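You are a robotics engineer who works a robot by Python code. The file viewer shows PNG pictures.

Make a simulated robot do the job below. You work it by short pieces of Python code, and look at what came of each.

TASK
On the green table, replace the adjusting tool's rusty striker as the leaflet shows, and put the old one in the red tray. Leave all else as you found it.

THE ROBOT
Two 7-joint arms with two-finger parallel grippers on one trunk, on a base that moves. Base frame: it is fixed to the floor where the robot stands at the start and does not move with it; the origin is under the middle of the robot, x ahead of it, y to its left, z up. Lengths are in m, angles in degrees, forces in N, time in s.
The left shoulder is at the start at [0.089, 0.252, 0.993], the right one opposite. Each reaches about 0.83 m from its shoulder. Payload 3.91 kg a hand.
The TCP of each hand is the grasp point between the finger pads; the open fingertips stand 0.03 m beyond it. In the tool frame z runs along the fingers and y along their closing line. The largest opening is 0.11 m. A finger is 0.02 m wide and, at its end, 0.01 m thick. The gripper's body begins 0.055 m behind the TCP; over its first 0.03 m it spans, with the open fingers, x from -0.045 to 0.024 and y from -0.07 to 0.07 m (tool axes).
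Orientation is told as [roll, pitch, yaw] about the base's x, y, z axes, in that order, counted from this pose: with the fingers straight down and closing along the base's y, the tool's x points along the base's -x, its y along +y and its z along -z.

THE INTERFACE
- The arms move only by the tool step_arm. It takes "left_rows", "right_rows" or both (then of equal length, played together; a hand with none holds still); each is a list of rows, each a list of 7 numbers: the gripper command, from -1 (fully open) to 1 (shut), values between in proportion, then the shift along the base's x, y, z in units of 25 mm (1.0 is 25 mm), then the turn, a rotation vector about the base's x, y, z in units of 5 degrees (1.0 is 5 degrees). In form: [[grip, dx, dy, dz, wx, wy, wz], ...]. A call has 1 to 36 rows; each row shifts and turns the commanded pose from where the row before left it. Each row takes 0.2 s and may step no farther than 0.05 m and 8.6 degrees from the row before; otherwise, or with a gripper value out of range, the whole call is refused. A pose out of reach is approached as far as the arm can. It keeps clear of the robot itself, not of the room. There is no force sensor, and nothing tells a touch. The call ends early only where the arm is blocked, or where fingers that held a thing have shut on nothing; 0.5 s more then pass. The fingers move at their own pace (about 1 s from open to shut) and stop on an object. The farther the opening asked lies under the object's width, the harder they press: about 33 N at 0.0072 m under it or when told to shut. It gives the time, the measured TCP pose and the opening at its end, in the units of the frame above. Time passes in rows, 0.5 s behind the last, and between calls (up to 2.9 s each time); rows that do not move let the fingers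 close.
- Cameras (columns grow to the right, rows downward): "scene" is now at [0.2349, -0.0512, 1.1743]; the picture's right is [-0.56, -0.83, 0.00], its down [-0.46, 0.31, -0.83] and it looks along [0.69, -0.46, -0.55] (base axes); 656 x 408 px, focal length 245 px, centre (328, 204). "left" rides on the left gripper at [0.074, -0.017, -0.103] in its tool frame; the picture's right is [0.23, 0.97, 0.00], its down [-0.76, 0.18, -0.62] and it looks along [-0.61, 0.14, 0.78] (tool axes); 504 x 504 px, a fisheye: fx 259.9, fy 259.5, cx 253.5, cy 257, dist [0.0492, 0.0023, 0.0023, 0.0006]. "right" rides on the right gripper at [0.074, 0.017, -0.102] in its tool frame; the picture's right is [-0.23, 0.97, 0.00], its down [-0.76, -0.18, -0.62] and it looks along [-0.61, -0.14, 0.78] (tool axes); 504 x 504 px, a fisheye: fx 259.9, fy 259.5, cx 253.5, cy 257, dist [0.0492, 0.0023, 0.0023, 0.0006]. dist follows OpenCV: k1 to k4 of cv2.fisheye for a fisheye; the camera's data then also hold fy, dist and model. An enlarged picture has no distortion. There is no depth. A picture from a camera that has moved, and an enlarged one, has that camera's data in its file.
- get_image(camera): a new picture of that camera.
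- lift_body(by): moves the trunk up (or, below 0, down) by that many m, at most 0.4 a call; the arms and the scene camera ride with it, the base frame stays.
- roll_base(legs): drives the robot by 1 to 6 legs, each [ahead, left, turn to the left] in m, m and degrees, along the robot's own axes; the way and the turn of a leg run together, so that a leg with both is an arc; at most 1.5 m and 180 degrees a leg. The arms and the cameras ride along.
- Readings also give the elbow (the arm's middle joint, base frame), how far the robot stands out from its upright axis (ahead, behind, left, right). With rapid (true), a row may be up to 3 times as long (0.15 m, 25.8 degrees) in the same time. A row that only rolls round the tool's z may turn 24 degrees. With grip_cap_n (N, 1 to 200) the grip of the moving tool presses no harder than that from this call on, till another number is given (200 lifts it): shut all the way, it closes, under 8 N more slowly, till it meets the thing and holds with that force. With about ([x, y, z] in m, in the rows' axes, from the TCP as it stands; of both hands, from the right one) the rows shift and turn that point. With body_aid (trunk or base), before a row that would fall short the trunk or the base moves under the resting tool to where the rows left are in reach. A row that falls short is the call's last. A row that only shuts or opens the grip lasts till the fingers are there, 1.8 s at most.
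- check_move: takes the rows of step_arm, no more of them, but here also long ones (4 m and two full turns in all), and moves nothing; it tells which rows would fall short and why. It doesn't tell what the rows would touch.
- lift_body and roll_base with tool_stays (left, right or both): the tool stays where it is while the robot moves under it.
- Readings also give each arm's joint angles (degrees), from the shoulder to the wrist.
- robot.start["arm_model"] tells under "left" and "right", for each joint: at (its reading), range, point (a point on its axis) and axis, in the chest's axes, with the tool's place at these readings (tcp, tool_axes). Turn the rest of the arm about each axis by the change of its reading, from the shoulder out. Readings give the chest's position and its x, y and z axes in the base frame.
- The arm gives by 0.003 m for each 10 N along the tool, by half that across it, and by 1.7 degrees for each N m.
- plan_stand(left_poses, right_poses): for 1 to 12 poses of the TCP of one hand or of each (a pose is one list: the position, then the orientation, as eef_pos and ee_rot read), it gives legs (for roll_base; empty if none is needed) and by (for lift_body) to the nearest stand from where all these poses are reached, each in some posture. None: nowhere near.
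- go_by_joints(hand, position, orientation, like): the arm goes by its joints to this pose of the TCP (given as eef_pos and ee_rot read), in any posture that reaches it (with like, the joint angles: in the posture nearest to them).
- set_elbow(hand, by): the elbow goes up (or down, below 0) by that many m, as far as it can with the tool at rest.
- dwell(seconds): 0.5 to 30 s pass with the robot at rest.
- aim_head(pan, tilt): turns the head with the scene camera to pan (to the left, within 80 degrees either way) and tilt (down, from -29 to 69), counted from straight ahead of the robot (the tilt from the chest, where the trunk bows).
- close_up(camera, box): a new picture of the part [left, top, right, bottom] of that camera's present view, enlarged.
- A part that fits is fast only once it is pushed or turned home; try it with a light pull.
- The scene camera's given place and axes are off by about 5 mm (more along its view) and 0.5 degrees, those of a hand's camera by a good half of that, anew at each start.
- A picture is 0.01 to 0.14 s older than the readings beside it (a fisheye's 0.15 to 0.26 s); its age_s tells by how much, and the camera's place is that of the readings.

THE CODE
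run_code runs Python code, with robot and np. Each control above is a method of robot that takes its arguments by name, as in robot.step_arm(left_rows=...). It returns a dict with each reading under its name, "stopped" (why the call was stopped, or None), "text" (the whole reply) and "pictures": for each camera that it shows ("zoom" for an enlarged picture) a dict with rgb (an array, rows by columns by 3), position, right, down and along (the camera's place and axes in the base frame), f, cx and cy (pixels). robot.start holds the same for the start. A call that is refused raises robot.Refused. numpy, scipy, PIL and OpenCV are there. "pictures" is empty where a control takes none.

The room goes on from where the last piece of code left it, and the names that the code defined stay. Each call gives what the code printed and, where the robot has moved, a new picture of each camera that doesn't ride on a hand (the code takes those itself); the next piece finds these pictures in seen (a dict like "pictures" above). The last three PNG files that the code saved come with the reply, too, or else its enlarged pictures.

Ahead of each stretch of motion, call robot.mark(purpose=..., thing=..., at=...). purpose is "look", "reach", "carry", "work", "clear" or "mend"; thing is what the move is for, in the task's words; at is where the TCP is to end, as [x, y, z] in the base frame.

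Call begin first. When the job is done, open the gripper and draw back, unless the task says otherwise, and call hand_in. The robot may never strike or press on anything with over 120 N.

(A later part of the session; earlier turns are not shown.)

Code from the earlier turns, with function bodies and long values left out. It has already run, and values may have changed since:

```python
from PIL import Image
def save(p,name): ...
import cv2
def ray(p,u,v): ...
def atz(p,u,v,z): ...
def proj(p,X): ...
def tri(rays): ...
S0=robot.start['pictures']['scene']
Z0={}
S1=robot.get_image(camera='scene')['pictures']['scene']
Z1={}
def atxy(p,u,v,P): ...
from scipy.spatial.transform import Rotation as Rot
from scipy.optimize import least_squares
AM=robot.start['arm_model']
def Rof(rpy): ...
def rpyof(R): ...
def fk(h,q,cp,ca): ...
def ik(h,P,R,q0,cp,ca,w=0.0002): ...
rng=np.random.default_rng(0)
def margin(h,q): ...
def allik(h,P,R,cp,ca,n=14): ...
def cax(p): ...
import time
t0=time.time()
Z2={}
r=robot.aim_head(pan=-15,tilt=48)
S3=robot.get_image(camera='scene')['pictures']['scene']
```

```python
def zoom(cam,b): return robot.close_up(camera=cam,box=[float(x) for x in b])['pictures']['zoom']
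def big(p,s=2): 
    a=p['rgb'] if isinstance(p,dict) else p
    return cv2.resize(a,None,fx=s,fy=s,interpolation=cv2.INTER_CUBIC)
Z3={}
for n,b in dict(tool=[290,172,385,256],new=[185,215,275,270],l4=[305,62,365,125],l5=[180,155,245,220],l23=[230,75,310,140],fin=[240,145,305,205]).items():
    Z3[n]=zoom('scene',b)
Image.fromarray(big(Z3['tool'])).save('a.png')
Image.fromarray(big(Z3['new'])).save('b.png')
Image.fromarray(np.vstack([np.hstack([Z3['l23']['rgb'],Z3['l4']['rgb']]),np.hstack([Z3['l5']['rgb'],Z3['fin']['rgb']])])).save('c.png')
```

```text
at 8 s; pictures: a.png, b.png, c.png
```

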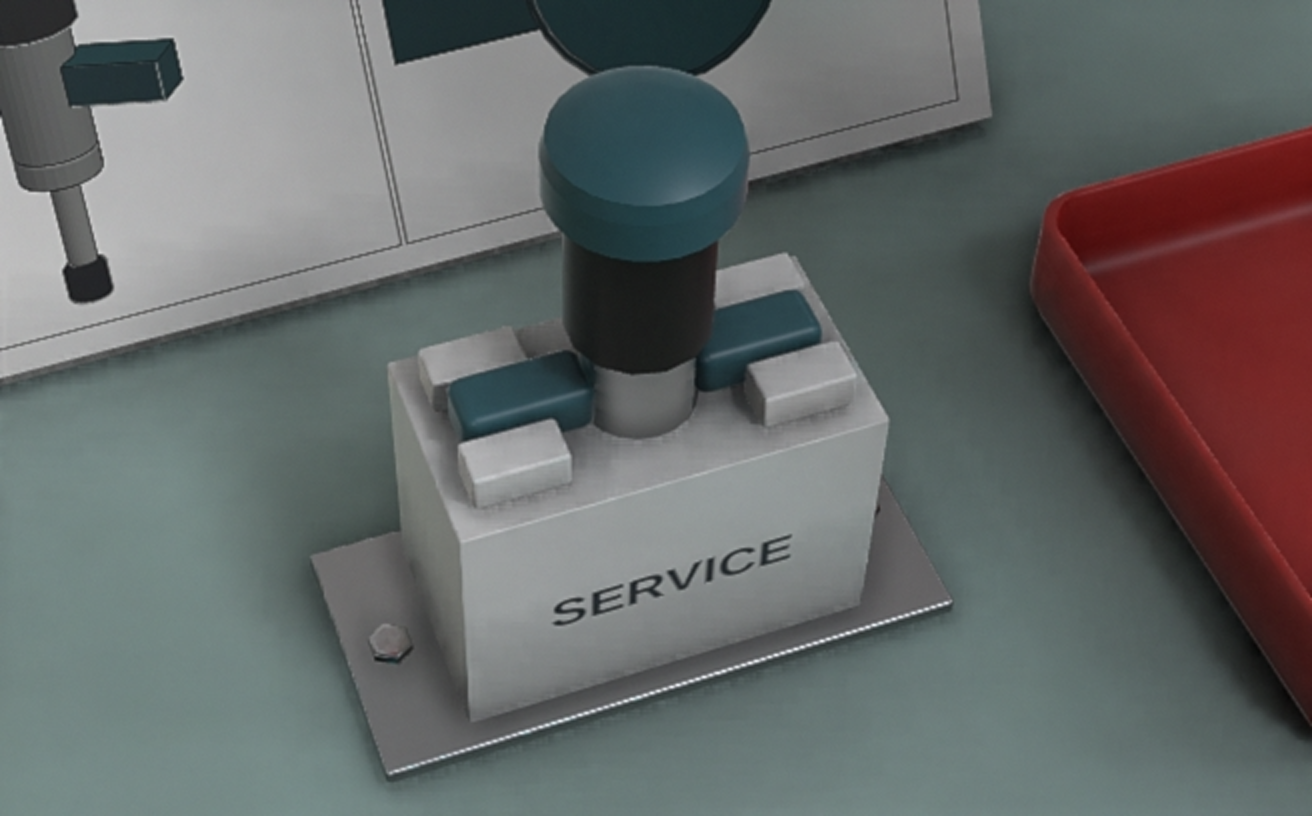

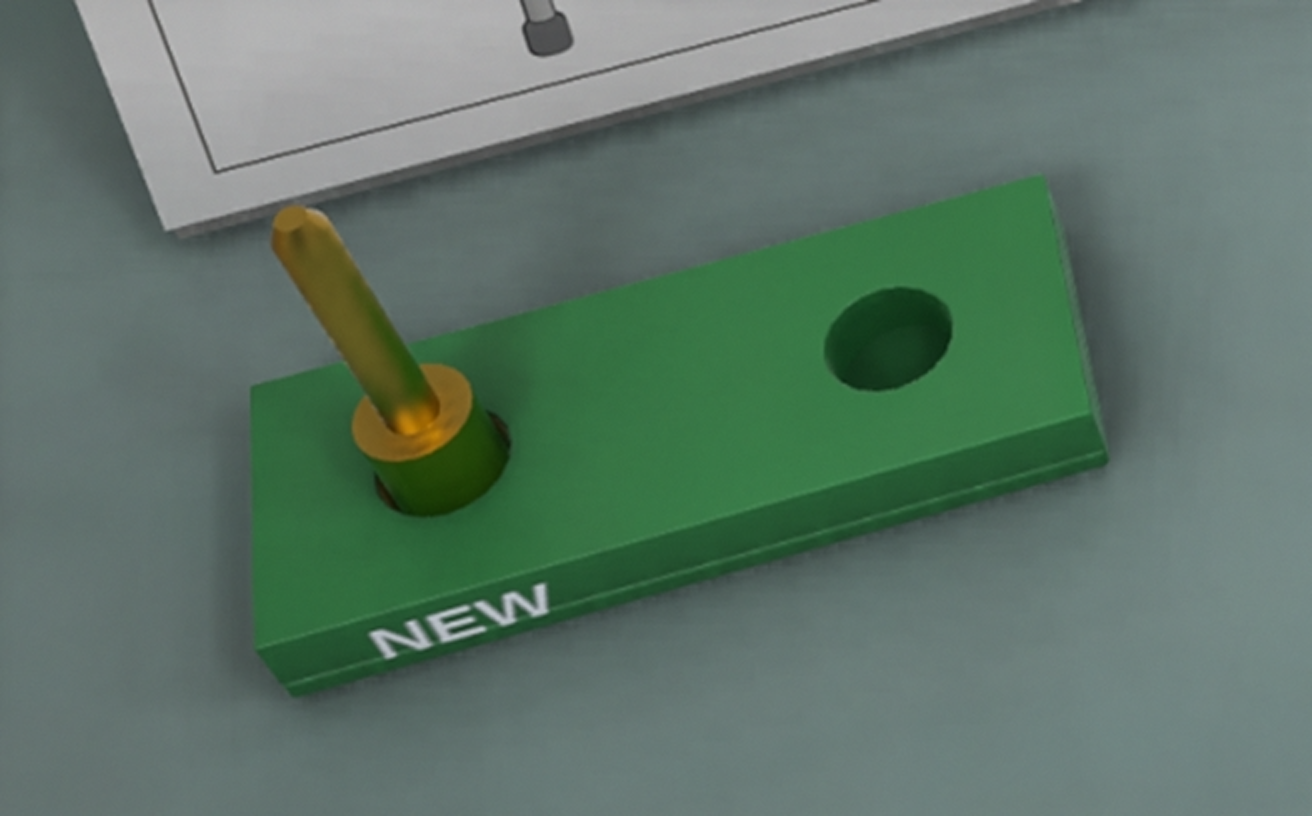

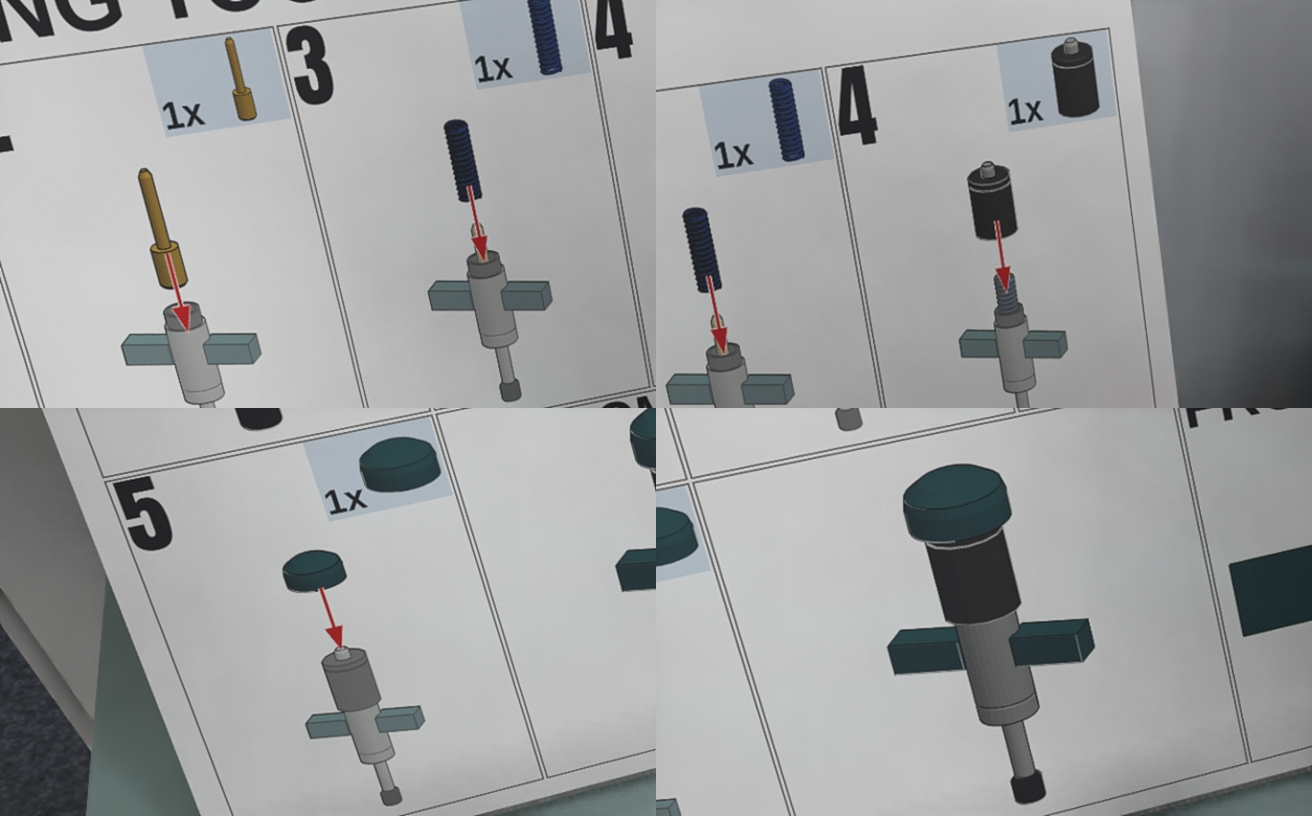

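```python
OBS={
'blk_fl':[(Z0['tool'],269,236),(Z1['tool'],223,193),(Z2['tool'],264,263),(Z3['tool'],461/2,541/2)],
'blk_fr':[(Z0['tool'],413,182),(Z1['tool'],368,99),(Z2['tool'],383,165),(Z3['tool'],888/2,418/2)],
'blk_bl':[(Z0['tool'],212,201),(Z1['tool'],142,167),(Z2['tool'],196,232),(Z3['tool'],388/2,364/2)],
'pl_fl':[(Z0['tool'],245,371),(Z1['tool'],284,367),(Z2['tool'],309,388),(Z3['tool'],389/2,773/2)],
'pl_fr':[(Z0['tool'],444,289),(Z1['tool'],461,227),(Z2['tool'],456,255),(Z3['tool'],951/2,602/2)],
'pl_bl':[(Z0['tool'],179,323),(Z1['tool'],186,335),(Z2['tool'],225,356),(Z3['tool'],311/2,555/2)],
'bolt':[(Z0['tool'],227,334),(Z1['tool'],244,333),(Z2['tool'],275,357),(Z3['tool'],390/2,640/2)],
'g_bl':[(Z0['new'],803-656,272),(Z1['new'],791-656,288),(Z2['new'],814-656,306),(Z3['new'],251/2,387/2)],
'g_br':[(Z0['new'],1111-656,164),(Z1['new'],1093-656,84),(Z2['new'],1078-656,96),(Z3['new'],1044/2,176/2)],
'g_fl':[(Z0['new'],851-656,335),(Z1['new'],888-656,333),(Z2['new'],907-656,350),(Z3['new'],257/2,649/2)],
'g_fr':[(Z0['new'],1168-656,215),(Z1['new'],1188-656,120),(Z2['new'],1170-656,131),(Z3['new'],1089/2,412/2)],
'tip':[(Z0['new'],866-656,123),(Z1['new'],731-656,94),(Z2['new'],781-656,150),(Z3['new'],291/2,219/2)],
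'hole':[(Z0['new'],1072-656,212),(Z1['new'],1076-656,143),(Z2['new'],1067-656,159),(Z3['new'],888/2,338/2)],
'shoulder':[(Z0['new'],895-656,244),(Z1['new'],877-656,226),(Z2['new'],894-656,251),(Z3['new'],413/2,412/2)],
}
for k,v in OBS.items():
    X,e=tri([ray(*o) for o in v]);print(k,X,np.round(np.array(e)*1000,1))
def corr(p,c):
    q=dict(p);B=np.array([p['right'],p['down'],p['along']]).T
    q['position']=np.array(p['position'])+B@c[:3]
    B2=B@Rot.from_rotvec(c[3:6]).as_matrix()
    q['right'],q['down'],q['along']=B2.T
    return q
def f(c):
    res=[]
    for k,v in OBS.items():
        vv=[(corr(p,c),u,w) for p,u,w in v]
        X,e=tri([ray(*o) for o in vv])
        for p,u,w in vv: res+=list((proj(p,X)-[u,w])/1.5)
    return np.r_[res,c[:3]/0.004,c[3:]/0.007]
s=least_squares(f,np.zeros(6),x_scale=0.005);cS=s.x;print(cS,np.std(s.fun))
for k,v in OBS.items():
    X,e=tri([ray(corr(p,cS),u,w) for p,u,w in v]);print(k,X,np.round(np.array(e)*1000,1))
```

```text
blk_fl [ 0.7122 -0.3421  0.8821] [2.2 1.9 3.9 2.3]
blk_fr [ 0.718  -0.4324  0.8833] [1.8 1.3 2.1 1.5]
blk_bl [ 0.7587 -0.3391  0.883 ] [1.2 1.4 1.5 1.3]
pl_fl [ 0.7047 -0.3234  0.8176] [1.  0.9 1.6 1.6]
pl_fr [ 0.7131 -0.4524  0.8186] [1.3 0.9 1.9 1.3]
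pl_bl [ 0.7644 -0.3188  0.8171] [1.8 1.6 1.7 1.5]
bolt [ 0.7349 -0.3303  0.821 ] [1.7 1.6 1.9 1.8]
g_bl [ 0.7807 -0.1148  0.8284] [1.6 1.7 1.6 1.7]
g_br [ 0.7894 -0.2248  0.8276] [2.1 2.  2.  1.9]
g_fl [ 0.7372 -0.1181  0.8284] [1.5 1.7 1.6 1.9]
g_fr [ 0.7453 -0.2283  0.8282] [1.5 1.6 1.2 1.4]
tip [ 0.7607 -0.1413  0.8853] [2.  1.6 1.9 1.7]
hole [ 0.7655 -0.2015  0.8284] [1.6 1.7 1.8 1.8]
shoulder [ 0.761  -0.1413  0.8406] [1.8 1.6 1.9 1.7]
[-0.0052  0.0003  0.0009  0.0033  0.0028  0.0049] 0.6123497578140155
blk_fl [ 0.7112 -0.3394  0.8858] [0.8 1.1 2.2 0.7]
blk_fr [ 0.7164 -0.4289  0.8871] [1.  0.1 1.  0.3]
blk_bl [ 0.7571 -0.3366  0.8869] [0.3 0.3 0.4 0.3]
pl_fl [ 0.704  -0.321   0.8218] [0.7 0.6 0.2 0.2]
pl_fr [ 0.7116 -0.4488  0.823 ] [0.3 0.6 0.  0.5]
pl_bl [ 0.7631 -0.3166  0.8216] [0.5 0.2 0.7 0.2]
bolt [ 0.7339 -0.328   0.8253] [0.2 0.1 0.2 0.1]
g_bl [ 0.7807 -0.1147  0.8323] [0.3 0.  0.3 0. ]
g_br [ 0.7885 -0.2238  0.8318] [0.5 0.4 0.2 0.2]
g_fl [ 0.7376 -0.1178  0.8322] [0.3 0.2 0.5 0.2]
g_fr [ 0.7448 -0.227   0.8323] [0.2 0.4 0.7 0.3]
tip [ 0.7605 -0.1408  0.8888] [0.7 0.2 0.4 0.2]
hole [ 0.7649 -0.2005  0.8325] [0.2 0.3 0.1 0.1]
shoulder [ 0.7609 -0.1408  0.8444] [0.2 0.1 0.2 0.1]
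at 8 s; pictures: none, as the robot has not moved
```

```python
def circ(c,r,z,n=72):
    a=np.linspace(0,2*np.pi,n,endpoint=False);return np.c_[c[0]+r*np.cos(a),c[1]+r*np.sin(a),np.full(n,z)]
def overlay(p,curves,s=2):
    im=big(p,s).copy()
    cols=[(255,0,0),(0,255,0),(255,255,0),(255,0,255),(0,255,255),(255,128,0)]
    for i,c in enumerate(curves):
        uv=proj(p,c)*s
        for u in uv.reshape(-1,2): cv2.circle(im,(int(round(u[0]*8)),int(round(u[1]*8))),8,cols[i%6],-1,cv2.LINE_AA,3)
    return im
def fitcirc(obs,x0,fix={}):
    # obs: list of (pic,[(u,v)..]); x=(cx,cy,z,r)
    x0=np.array(x0,float);free=[i for i in range(4) if i not in fix]
    def f(y):
        x=x0.copy();x[free]=y
        return np.array([np.linalg.norm(atz(p,u,v,x[2])[:2]-x[:2])-x[3] for p,l in obs for u,v in l])*1000
    s=least_squares(f,x0[free],x_scale=0.001);x=x0.copy();x[free]=s.x
    return x,np.round(s.fun,2)
AX=np.array([0.7372,-0.3828])
cur=[circ(AX,0.011,0.887),circ(AX,0.014,0.906),circ(AX,0.018,0.944),circ(AX,0.018,0.957)]
Image.fromarray(overlay(corr(Z3['tool'],cS),cur)).save('a.png')
Image.fromarray(overlay(corr(Z0['tool'],cS),cur)).save('b.png')
NS=np.array([0.7608,-0.1408])
cur=[circ(NS,0.008,0.8444),circ(NS,0.008,0.8323),circ(NS,0.0035,0.8444),circ(NS,0.0035,0.885),circ([0.7649,-0.2005],0.009,0.8324)]
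Image.fromarray(overlay(corr(Z3['new'],cS),cur)).save('c.png')
for a,b in [((166,89),(137,76)),((313,76),(357,50)),((216,209),(196,230))]:
    print(tri([ray(corr(S0,cS),*a),ray(corr(S3,cS),*b)]))
for uv in [(162,378),(511,248)]: print(atz(corr(S3,cS),*uv,0.819))
for uv in [(377,191),(421,181),(460,227),(410,244)]: print('tray rim',atz(corr(S3,cS),*uv,0.845))
```

```text
(array([ 0.9722, -0.0859,  1.0838]), [np.float64(9.759870599144278e-05), np.float64(9.759870599163498e-05)])
(array([ 0.9999, -0.5055,  1.084 ]), [np.float64(0.00014218286291119966), np.float64(0.00014218286291119001)])
(array([ 0.8179, -0.0985,  0.8259]), [np.float64(0.0010520460333943806), np.float64(0.001052046033394372)])
[ 0.5583 -0.0677  0.819 ]
[ 0.6031 -0.7186  0.819 ]
tray rim [ 0.8069 -0.5065  0.845 ]
tray rim [ 0.8099 -0.6237  0.845 ]
tray rim [ 0.6634 -0.6293  0.845 ]
tray rim [ 0.654  -0.5102  0.845 ]
at 8 s; pictures: a.png, b.png, c.png
```

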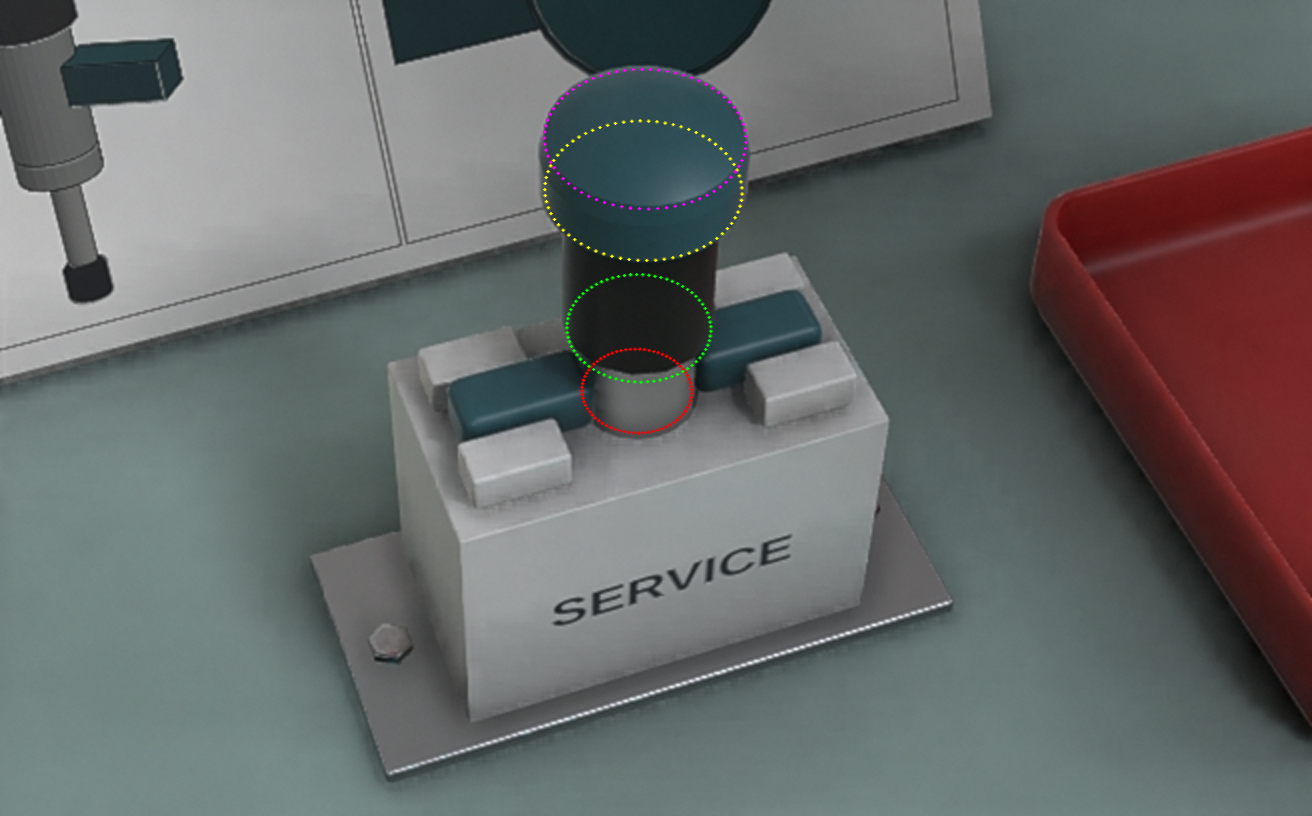

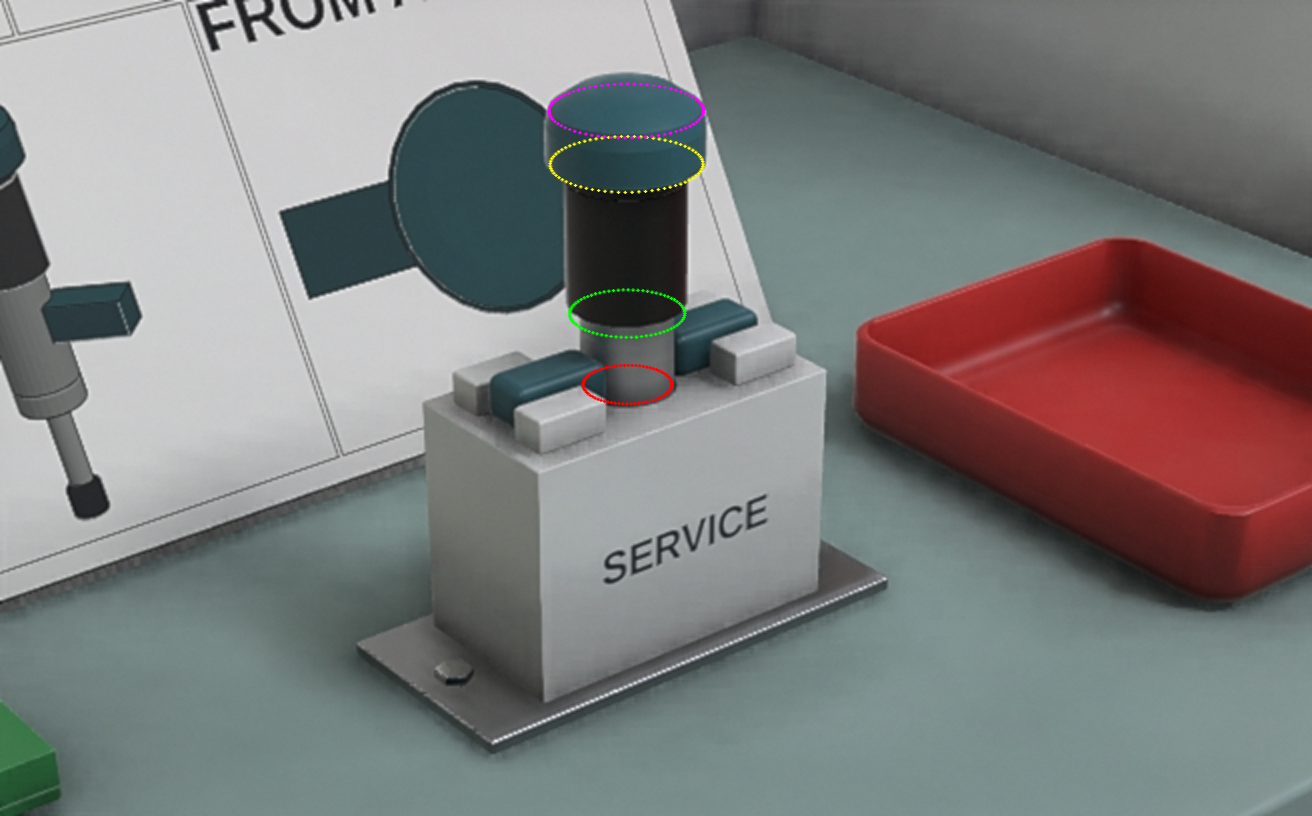

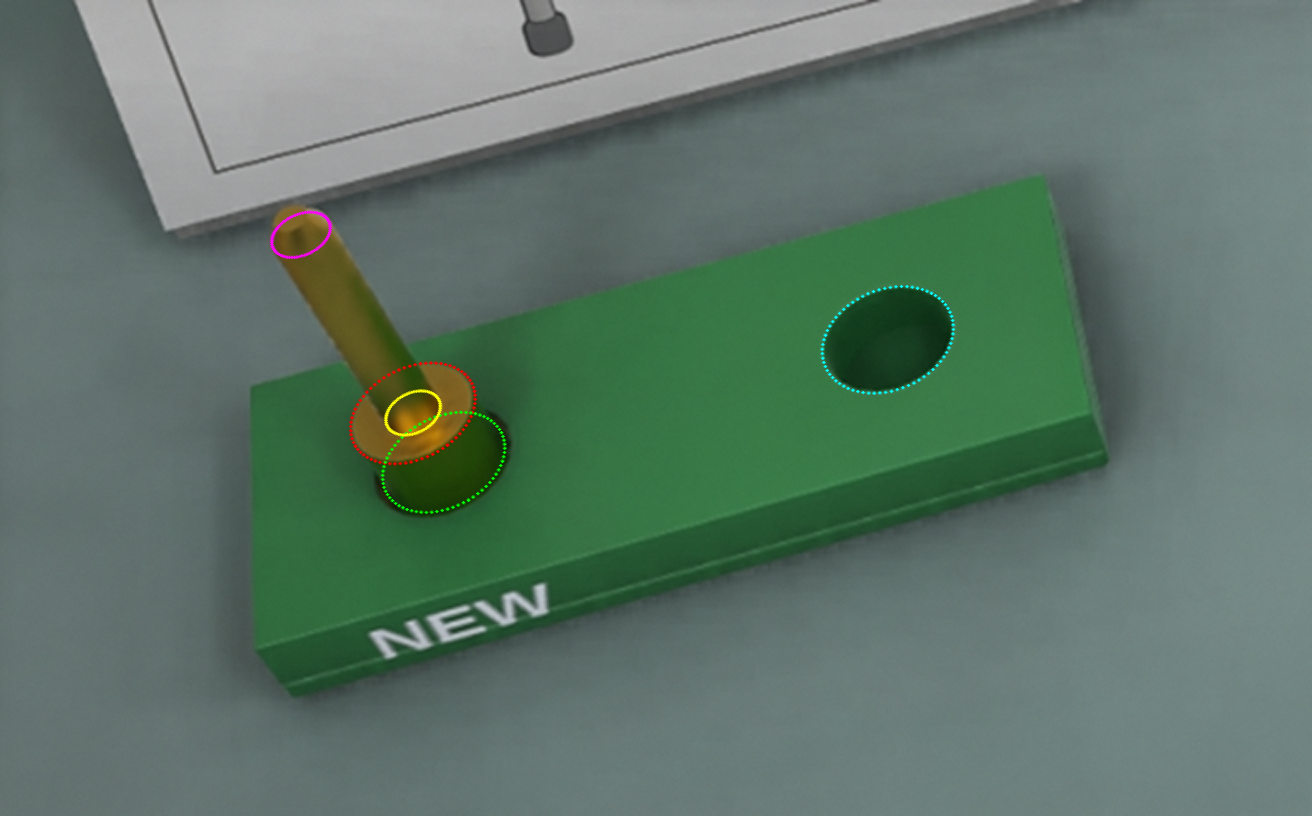

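```python
cur_r=r
cp=np.array(r['chest position']);ca=r['chest axes']
def ikm(h,P,R,q0):
    rg=np.array(AM[h]['range']);mid=rg.mean(1);half=(rg[:,1]-rg[:,0])/2
    def f(q):
        p,Rr,_=fk(h,q,cp,ca)
        return np.r_[(p-P)*100,Rot.from_matrix(Rr@R.T).as_rotvec()*20,0.1*((q-mid)/half)[:6]**4]
    s=least_squares(f,np.clip(q0,rg[:,0]+1,rg[:,1]-1),bounds=(rg[:,0],rg[:,1]))
    return s.x,np.linalg.norm(s.fun[:6])
qn=np.array([130,25,-100,95,-80,80,-10.])
for n,P,yaw in [('hover',[0.737,-0.383,1.04],-107),('cap',[0.737,-0.383,0.976],-107),('new',[0.761,-0.141,0.90],-65),('newhi',[0.761,-0.141,0.98],-65),('tray',[0.73,-0.57,0.88],-107),('park',[0.63,-0.47,0.85],-107),('park2',[0.64,-0.28,0.86],-107)]:
    q,e=ikm('right',np.array(P),Rof([0,0,yaw]),qn);print(n,q.round(0),round(e,3),fk('right',q,cp,ca)[2][3].round(2))
    if n=='hover': qh=q
for n,P,yaw in [('hover',[0.737,-0.383,1.04],73),('sp',[0.737,-0.383,0.95],73),('wait',[0.64,-0.05,1.05],73)]:
    q,e=ikm('left',np.array(P),Rof([0,0,yaw]),qn);print('L',n,q.round(0),round(e,3),fk('left',q,cp,ca)[2][3].round(2))
q0=np.array(r['right_joint angles'])
for t in np.linspace(0,1,11):
    p,R,pts=fk('right',q0+(qh-q0)*t,cp,ca);print(round(t,1),p,rpyof(R).round(0),pts[3],pts[5])
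```

```text
hover [143.  28. -95.  95. -70.  93.  -6.] 0.0 [ 0.59 -0.65  1.2 ]
cap [136.  29. -97.  99. -76.  88.  -4.] 0.0 [ 0.6  -0.66  1.17]
new [124. -14. -96.  55. -83.  87. -47.] 0.001 [ 0.62 -0.42  1.1 ]
newhi [134. -15. -95.  53. -75.  91. -49.] 0.001 [ 0.61 -0.41  1.16]
tray [123.  57. -96. 107. -90.  86. -23.] 0.0 [ 0.51 -0.79  1.09]
park [120.  51. -99. 128. -96.  83.   5.] 0.0 [ 0.54 -0.76  1.08]
park2 [ 124.   15. -100.  110.  -90.   80.   21.] 0.0 [ 0.63 -0.58  1.1 ]
L hover [142.  -9. -94.  61. -68.  93. -36.] 0.001 [ 0.61 -0.1   1.2 ]
L sp [132.  -8. -96.  67. -77.  87. -33.] 0.0 [ 0.63 -0.09  1.15]
L wait [145.  52. -90. 121. -67.  99. -36.] 0.0 [0.51 0.23 1.18]
0.0 [ 0.5649 -0.6418  1.2102] [ 0.  0. -0.] [ 0.3323 -0.7993  1.2721] [ 0.565  -0.6419  1.4002]
0.1 [ 0.5648 -0.6909  1.1862] [ 10.   1. -21.] [ 0.3074 -0.8275  1.2232] [ 0.5554 -0.7218  1.3735]
0.2 [ 0.574  -0.7193  1.1499] [ 18.   8. -37.] [ 0.3029 -0.8462  1.1687] [ 0.5581 -0.7801  1.3293]
0.3 [ 0.5955 -0.7225  1.1098] [ 21.  18. -49.] [ 0.3195 -0.8546  1.1167] [ 0.5787 -0.8093  1.2781]
0.4 [ 0.6271 -0.6998  1.0749] [ 20.  28. -59.] [ 0.3546 -0.8521  1.075 ] [ 0.6162 -0.8058  1.2322]
0.5 [ 0.6622 -0.6545  1.0513] [ 13.  36. -67.] [ 0.403  -0.839   1.0499] [ 0.6629 -0.7706  1.2017]
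0.6 [ 0.693  -0.5934  1.0399] [  4.  38. -77.] [ 0.4574 -0.8159  1.0451] [ 0.7077 -0.7086  1.1903]
0.7 [ 0.714  -0.5259  1.0373] [ -5.  33. -85.] [ 0.5097 -0.7841  1.0613] [ 0.74   -0.6283  1.1953]
0.8 [ 0.7248 -0.4625  1.038 ] [-10.  24. -92.] [ 0.5527 -0.7451  1.0962] [ 0.7542 -0.5401  1.209 ]
0.9 [ 0.73   -0.4126  1.0384] [ -8.  12. -98.] [ 0.5805 -0.7007  1.1452] [ 0.7509 -0.4552  1.2224]
1.0 [ 0.737 -0.383  1.04 ] [   0.    0. -107.] [ 0.5895 -0.6527  1.202 ] [ 0.7369 -0.383   1.23  ]
at 8 s; pictures: none, as the robot has not moved
```

```python
HP=np.array([[x,y,z] for x in (-0.045,0.03) for y in (-0.1,0.1) for z in (-0.055,-0.13)]+[[0.105,y,z] for y in (-0.04,0.04) for z in (-0.085,-0.14)]+[[0,y,0.03] for y in (-0.065,0.065)])
def shelfd(p): return np.hypot(max(0,0.745-p[0]),max(0,p[1]+0.72))
def evalpath(h,q0,q1,verbose=False):
    m=9;zmin=9;dev=0
    a=fk(h,q0,cp,ca)[0];b=fk(h,q1,cp,ca)[0]
    for t in np.linspace(0,1,21):
        p,R,pts=fk(h,q0+(q1-q0)*t,cp,ca)
        hp=p+HP@R.T
        m=min(m,min(shelfd(x) for x in hp),shelfd(pts[5])-0.06,shelfd(pts[3])-0.08);zmin=min(zmin,p[2])
        s=np.clip((p-a)@(b-a)/((b-a)@(b-a)),0,1);dev=max(dev,np.linalg.norm(p-a-s*(b-a)))
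        if verbose: print(round(t,2),p,rpyof(R).round(0),pts[5])
    return round(m,3),round(zmin,3),round(dev,3)
for P in ([0.737,-0.383,1.04],[0.66,-0.42,1.06],[0.62,-0.45,1.08],[0.60,-0.48,1.08],[0.62,-0.42,1.06],[0.58,-0.45,1.06]):
    q,e=ikm('right',np.array(P),Rof([0,0,-107]),qn);print(P,q.round(0),round(e,3),evalpath('right',q0,q))
print(tri([ray(corr(Z0['foot'],cS),240,103),ray(corr(S1,cS),300,172),ray(corr(S3,cS),398,309)]))
```

```text
[0.737, -0.383, 1.04] [143.  28. -95.  95. -70.  93.  -6.] 0.0 (np.float64(-0.021), np.float64(1.037), np.float64(0.152))
[0.66, -0.42, 1.06] [145.  39. -90. 113. -66.  96.   2.] 0.0 (np.float64(0.015), np.float64(1.06), np.float64(0.124))
[0.62, -0.45, 1.08] [147.  45. -86. 120. -62. 100.   5.] 0.0 (np.float64(0.036), np.float64(1.08), np.float64(0.11))
[0.6, -0.48, 1.08] [148.  51. -85. 125. -61. 101.   4.] 0.0 (np.float64(0.051), np.float64(1.08), np.float64(0.104))
[0.62, -0.42, 1.06] [145.  41. -87. 121. -64.  96.   9.] 0.0 (np.float64(0.034), np.float64(1.06), np.float64(0.114))
[0.58, -0.45, 1.06] [145.  48. -84. 129. -61.  98.  12.] 0.0 (np.float64(0.058), np.float64(1.06), np.float64(0.103))
(array([ 0.7628, -0.7312,  0.0061]), [np.float64(0.006226086574427665), np.float64(0.005459965877832402), np.float64(0.0011819978131427228)])
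at 8 s; pictures: none, as the robot has not moved
```

```python
ST={'r':r}
def show(r,h):
    print('t',r['time'],h,np.array(r[h+'_eef_pos']),r[h+'_ee_rot'],'w',r[h+'_width'],'q',r[h+'_joint angles'],'stopped',r['stopped'])
def g_of(w): return float(np.clip(1-2*w/0.11,-1,1))
CMD={}
def setcmd(h,r,g=None):
    CMD[h]=dict(p=np.array(r[h+'_eef_pos'],float),R=Rof(r[h+'_ee_rot']),g=g if g is not None else CMD[h]['g'])
def mkrows(h,wps,g=None,v=0.03,w=8.0,nmin=2,gramp=True):
    # wps: list of (pos, rpy or None); eased speed along the whole path
    P=[CMD[h]['p']];Rs=[CMD[h]['R']]
    for p,o in wps:
        P.append(np.array(p,float));Rs.append(Rs[-1] if o is None else Rof(o))
    L=[max(np.linalg.norm(P[i+1]-P[i])/v,np.degrees(Rot.from_matrix(Rs[i+1]@Rs[i].T).magnitude())/w,1e-6) for i in range(len(wps))]
    cum=np.r_[0,np.cumsum(L)];tot=cum[-1]
    n=max(nmin,int(np.ceil(tot)))
    while True:
        k=np.arange(n);wt=np.minimum(1,np.minimum((k+1)/2.5,(n-k)/3.0))
        if (wt/wt.sum()*tot).max()<=1.0001: break
        n+=1
    s=np.cumsum(wt)/wt.sum()*tot
    g0=CMD[h]['g'];g=g0 if g is None else g
    rows=[];pp=P[0];Rp=Rs[0]
    for j,x in enumerate(s):
        i=min(np.searchsorted(cum,x,side='right')-1,len(L)-1);t=min(1,(x-cum[i])/L[i])
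        p=P[i]+(P[i+1]-P[i])*t;R=Rot.from_rotvec(Rot.from_matrix(Rs[i+1]@Rs[i].T).as_rotvec()*t).as_matrix()@Rs[i]
        rows.append([float(g)]+list(map(float,(p-pp)/0.025))+list(map(float,np.degrees(Rot.from_matrix(R@Rp.T).as_rotvec())/5)))
        pp,Rp=p,R
    return rows
def apply(h,rows):
    for row in rows:
        CMD[h]['p']=CMD[h]['p']+np.array(row[1:4])*0.025
        CMD[h]['R']=Rot.from_rotvec(np.radians(np.array(row[4:7])*5)).as_matrix()@CMD[h]['R'];CMD[h]['g']=row[0]
def play(rowsd,**kw):
    n=max(len(v) for v in rowsd.values())
    rowsd={h:v+[[v[-1][0],0,0,0,0,0,0]]*(n-len(v)) for h,v in rowsd.items()}
    r=robot.step_arm(**{h+'_rows':v for h,v in rowsd.items()},**kw);ST['r']=r
    for h,v in rowsd.items():
        apply(h,v);show(r,h)
        print('   err mm',np.round((np.array(r[h+'_eef_pos'])-CMD[h]['p'])*1000,1),'deg',np.round(np.degrees(Rot.from_matrix(Rof(r[h+'_ee_rot'])@CMD[h]['R'].T).as_rotvec()),2))
    if r['stopped']: print(r['text'])
    return r
def move(h,wps,g=None,v=0.03,w=8.0,nmin=2,**kw): return play({h:mkrows(h,wps,g,v,w,nmin)},**kw)
def pic(c):
    p=robot.get_image(camera=c)['pictures'][c];p['r']=ST['r'];return p
def zoomat(c,X,half=42,base=None):
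    p=base or pic(c);u,v=proj(p,np.array(X,float))
    H,W=p['rgb'].shape[:2];hw=half*W/H
    u=np.clip(u,hw,W-hw);v=np.clip(v,half,H-half)
    z=zoom(c,[u-hw,v-half,u+hw,v+half]);z['r']=ST['r'];return z
robot.mark(purpose='reach',thing='teal cap of the adjusting tool',at=[0.737,-0.383,0.976])
W=[0.60,-0.47,1.08]
q,e=ikm('right',np.array(W),Rof([0,0,-107]),qn)
r=robot.go_by_joints(hand='right',position=W,orientation=[0,0,-107],like=[float(x) for x in q]);ST['r']=r;print(r['text'])
setcmd('right',r,-1);setcmd('left',r,-1)
H1=pic('right');H1t=zoomat('right',[0.737,-0.383,0.89],70,H1)
rows=mkrows('right',[([0.737,-0.383,1.025],[0,0,-107])],g=g_of(0.06))
print(robot.check_move(right_rows=rows)['text'])
Image.fromarray(np.hstack([H1['rgb'],H1t['rgb']])).save('a.png')
```

```text
time: 12.9
left_eef_pos: [0.5877, 0.0558, 1.1703]
left_ee_rot: [-0.1, -0.1, -0.3]
left_width: 0.1098
left_joint angles: [24.1, 124.6, 39.8, 114.6, -45.3, 99.1, -136.9]
left_elbow: [0.3546, 0.2429, 1.2889]
right_eef_pos: [0.5997, -0.4699, 1.0803]
right_ee_rot: [0.1, 0.2, -106.9]
right_width: 0.1101
right_joint angles: [143.2, 49.6, -79.6, 124.7, -61.6, 103.2, 6.6]
right_elbow: [0.5206, -0.7573, 1.185]
trunk travel left (down, up): [-0.352, 0.163]
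robot x, y, heading: [0.2354, -0.266, -0.3]
stands out: [0.439, 0.306, 0.596, 0.554]
chest position: [0.2882, -0.2699, 1.0991]
chest axes: [[0.8608, -0.0046, -0.509], [0.0052, 1.0, -0.0001], [0.5089, -0.0025, 0.8608]]
head pan, tilt: [-15.0, 48.1]
every row is in reach
at 13 s; pictures: scene, a.png
```

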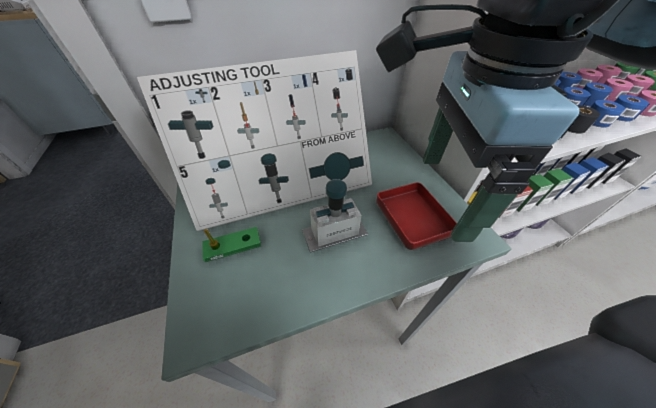

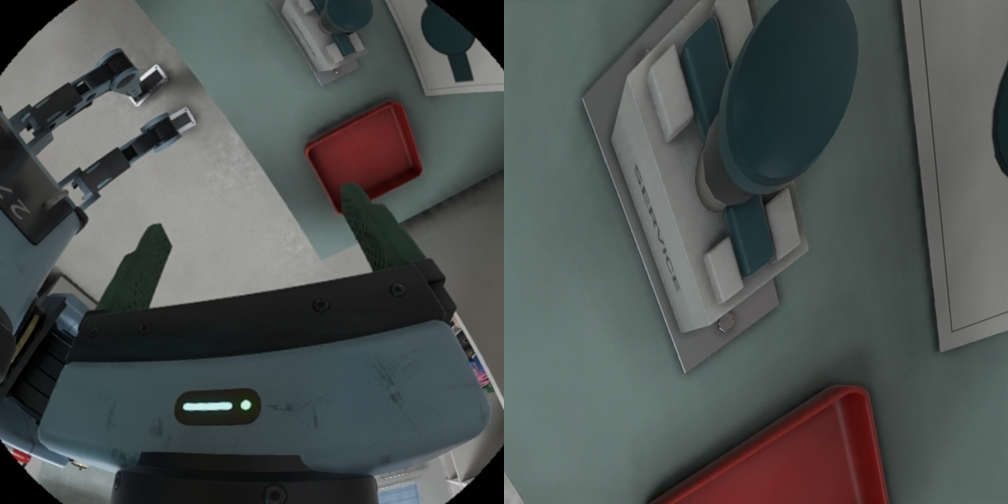

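```python
CMD['right']['p']=np.array(W);CMD['right']['R']=Rof([0,0,-107])
r=move('right',[([0.7372,-0.3828,1.015],[0,0,-107])],g=g_of(0.06))
H2=pic('right');H2t=zoomat('right',[0.737,-0.383,0.91],100,H2)
S4=pic('scene');S4t=zoomat('scene',[0.737,-0.383,0.97],45,S4)
Image.fromarray(big(H2)).save('a.png');Image.fromarray(big(H2t)).save('b.png');Image.fromarray(big(S4t)).save('c.png')
print(r['pictures'].keys(), r['text'])
```

```text
t 14.9 right [ 0.7365 -0.3821  1.0155] [0.0, 0.2, -107.0] w 0.0598 q [134.8, 28.8, -88.5, 97.0, -76.5, 96.6, -4.2] stopped None
   err mm [-0.7  0.7  0.5] deg [ 0.19 -0.06 -0.  ]
dict_keys([]) time: 14.9
left_eef_pos: [0.5877, 0.0556, 1.1705]
left_ee_rot: [-0.1, -0.1, -0.3]
left_width: 0.1098
left_joint angles: [24.2, 124.7, 39.9, 114.4, -45.2, 99.3, -137.0]
left_elbow: [0.3515, 0.2445, 1.2864]
right_eef_pos: [0.7365, -0.3821, 1.0155]
right_ee_rot: [0.0, 0.2, -107.0]
right_width: 0.0598
right_joint angles: [134.8, 28.8, -88.5, 97.0, -76.5, 96.6, -4.2]
right_elbow: [0.5996, -0.6574, 1.1645]
right joints allow a turn about the tool's z of: [180.0, -170.0]
trunk travel left (down, up): [-0.352, 0.163]
robot x, y, heading: [0.2354, -0.266, -0.3]
stands out: [0.566, 0.306, 0.595, 0.449]
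chest position: [0.2882, -0.2696, 1.0979]
chest axes: [[0.8601, -0.0045, -0.5101], [0.0052, 1.0, 0.0], [0.5101, -0.0027, 0.8601]]
head pan, tilt: [-15.0, 48.1]
at 15 s; pictures: scene, a.png, b.png, c.png
```

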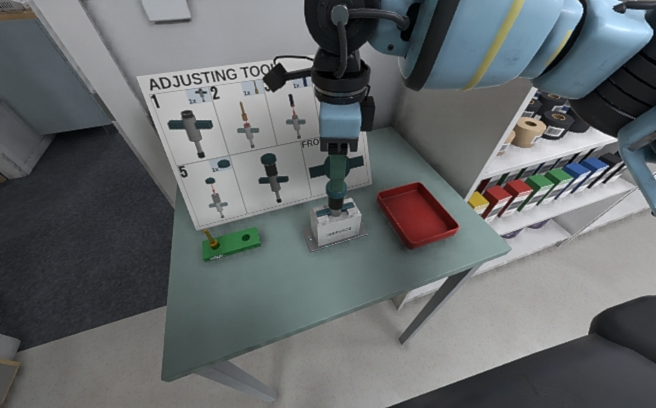

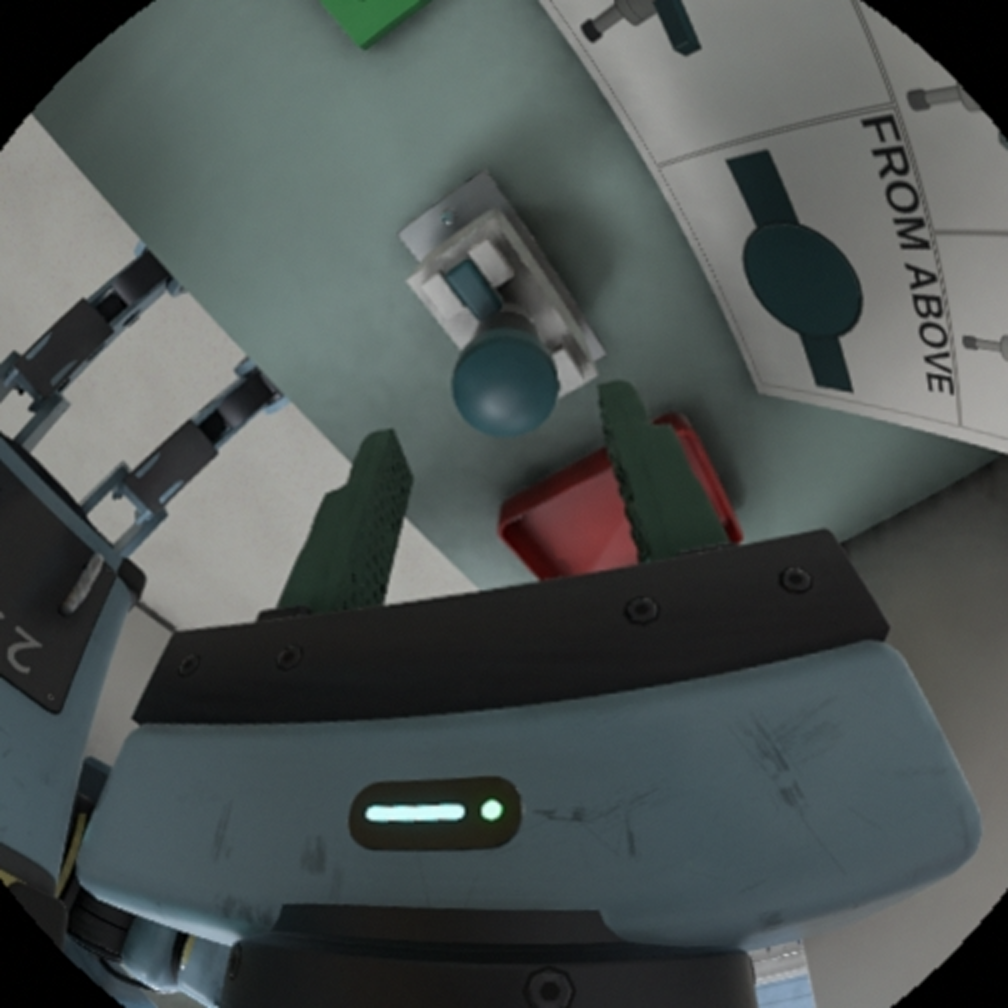

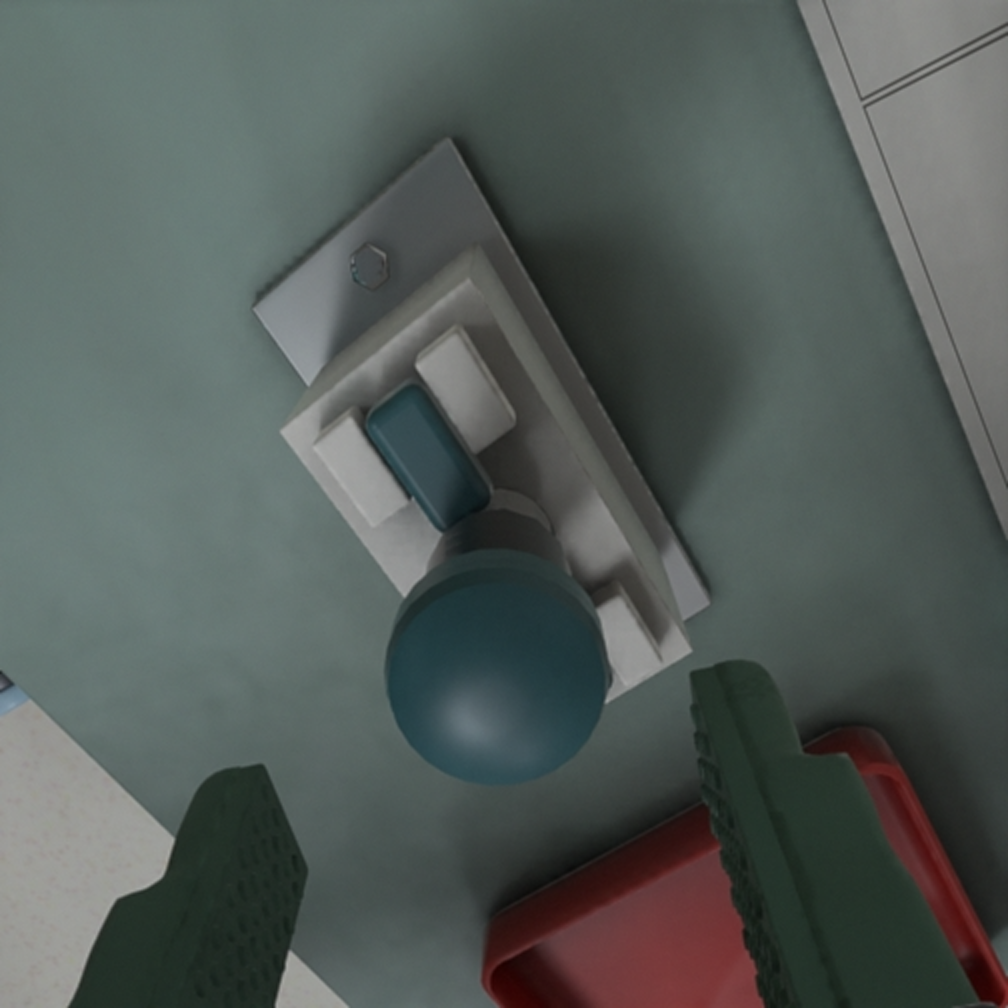

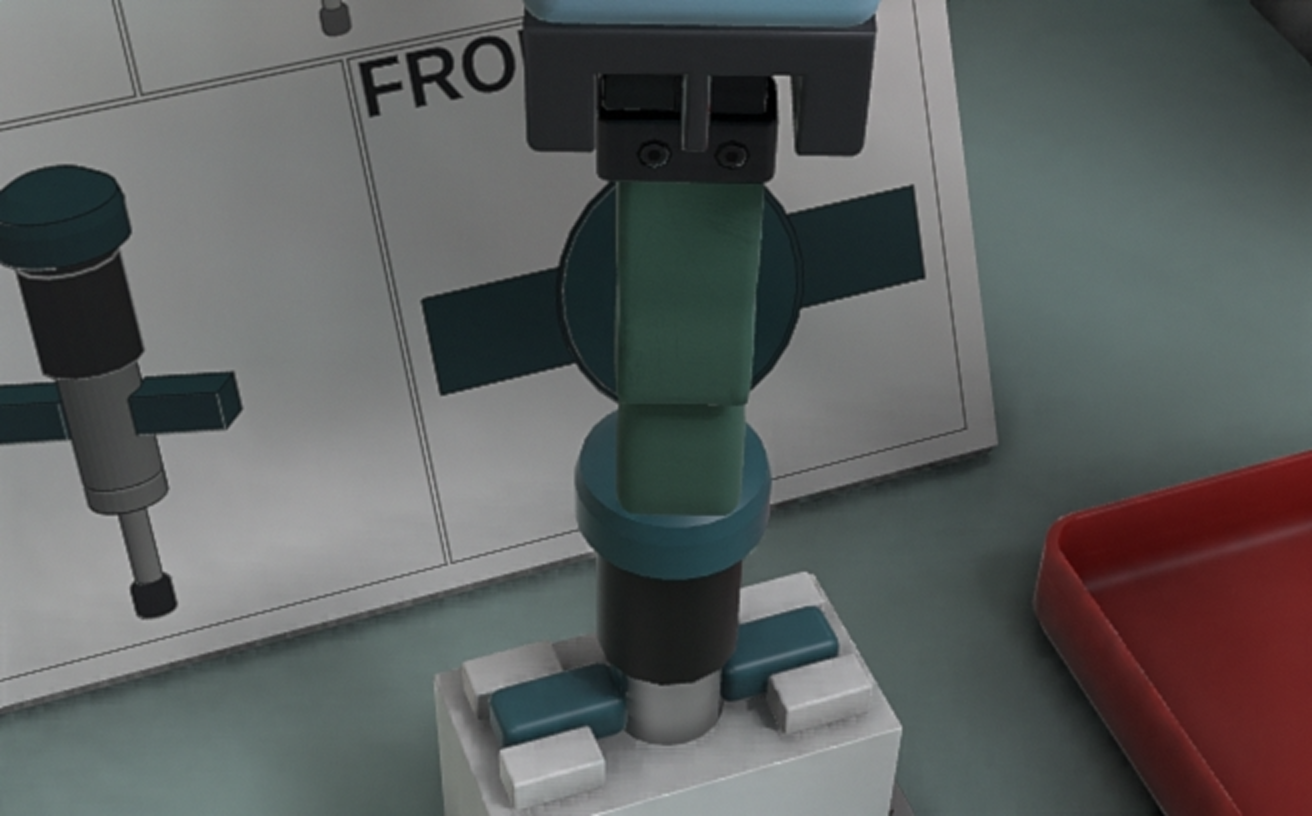

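```python
def toolpose(p,h='right'):
    r=p['r'];return np.array(r[h+'_eef_pos']),Rof(r[h+'_ee_rot']),r[h+'_width']
def seg(a,b,n=20): return np.linspace(a,b,n)
def fingers(p,h='right'):
    t,R,w=toolpose(p,h);out=[]
    for s in (-1,1):
        y=s*w/2
        out+= [seg([0.01,y,-0.03],[0.01,y,0.03],31),seg([-0.01,y,-0.03],[-0.01,y,0.03],31),seg([-0.01,y,0.03],[0.01,y,0.03],11),seg([-0.01,y+s*0.01,0.03],[0.01,y+s*0.01,0.03],11)]
    return t+np.vstack(out)@R.T
PT={k:tri([ray(corr(p,cS),u,w) for p,u,w in v])[0] for k,v in OBS.items()}
cur=[circ(AX,0.0187,0.953),circ(AX,0.0143,0.909),np.array(list(PT.values()))]
Image.fromarray(overlay(H2t,cur+[fingers(H2t)])).save('a.png')
Image.fromarray(overlay(H1t,cur)).save('b.png')
Image.fromarray(overlay(corr(S4t,cS),cur+[fingers(S4t)])).save('c.png')
for p in (H1,H2):
    t,R,w=toolpose(p);print(R.T@(p['position']-t),R.T@p['right'],R.T@p['along'])
print(S3['position'],S4['position'],S3['along'],S4['along'])
```

```text
[ 0.0746  0.0172 -0.104 ] [-0.2285  0.9736  0.0013] [-0.6059 -0.1431  0.7825]
[ 0.0724  0.0176 -0.1024] [-0.2274  0.9738  0.0017] [-0.6091 -0.1436  0.7799]
[ 0.4421 -0.2911  1.2528] [ 0.4422 -0.2911  1.2524] [ 0.6446 -0.1763 -0.744 ] [ 0.6446 -0.1762 -0.744 ]
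at 15 s; pictures: a.png, b.png, c.png
```

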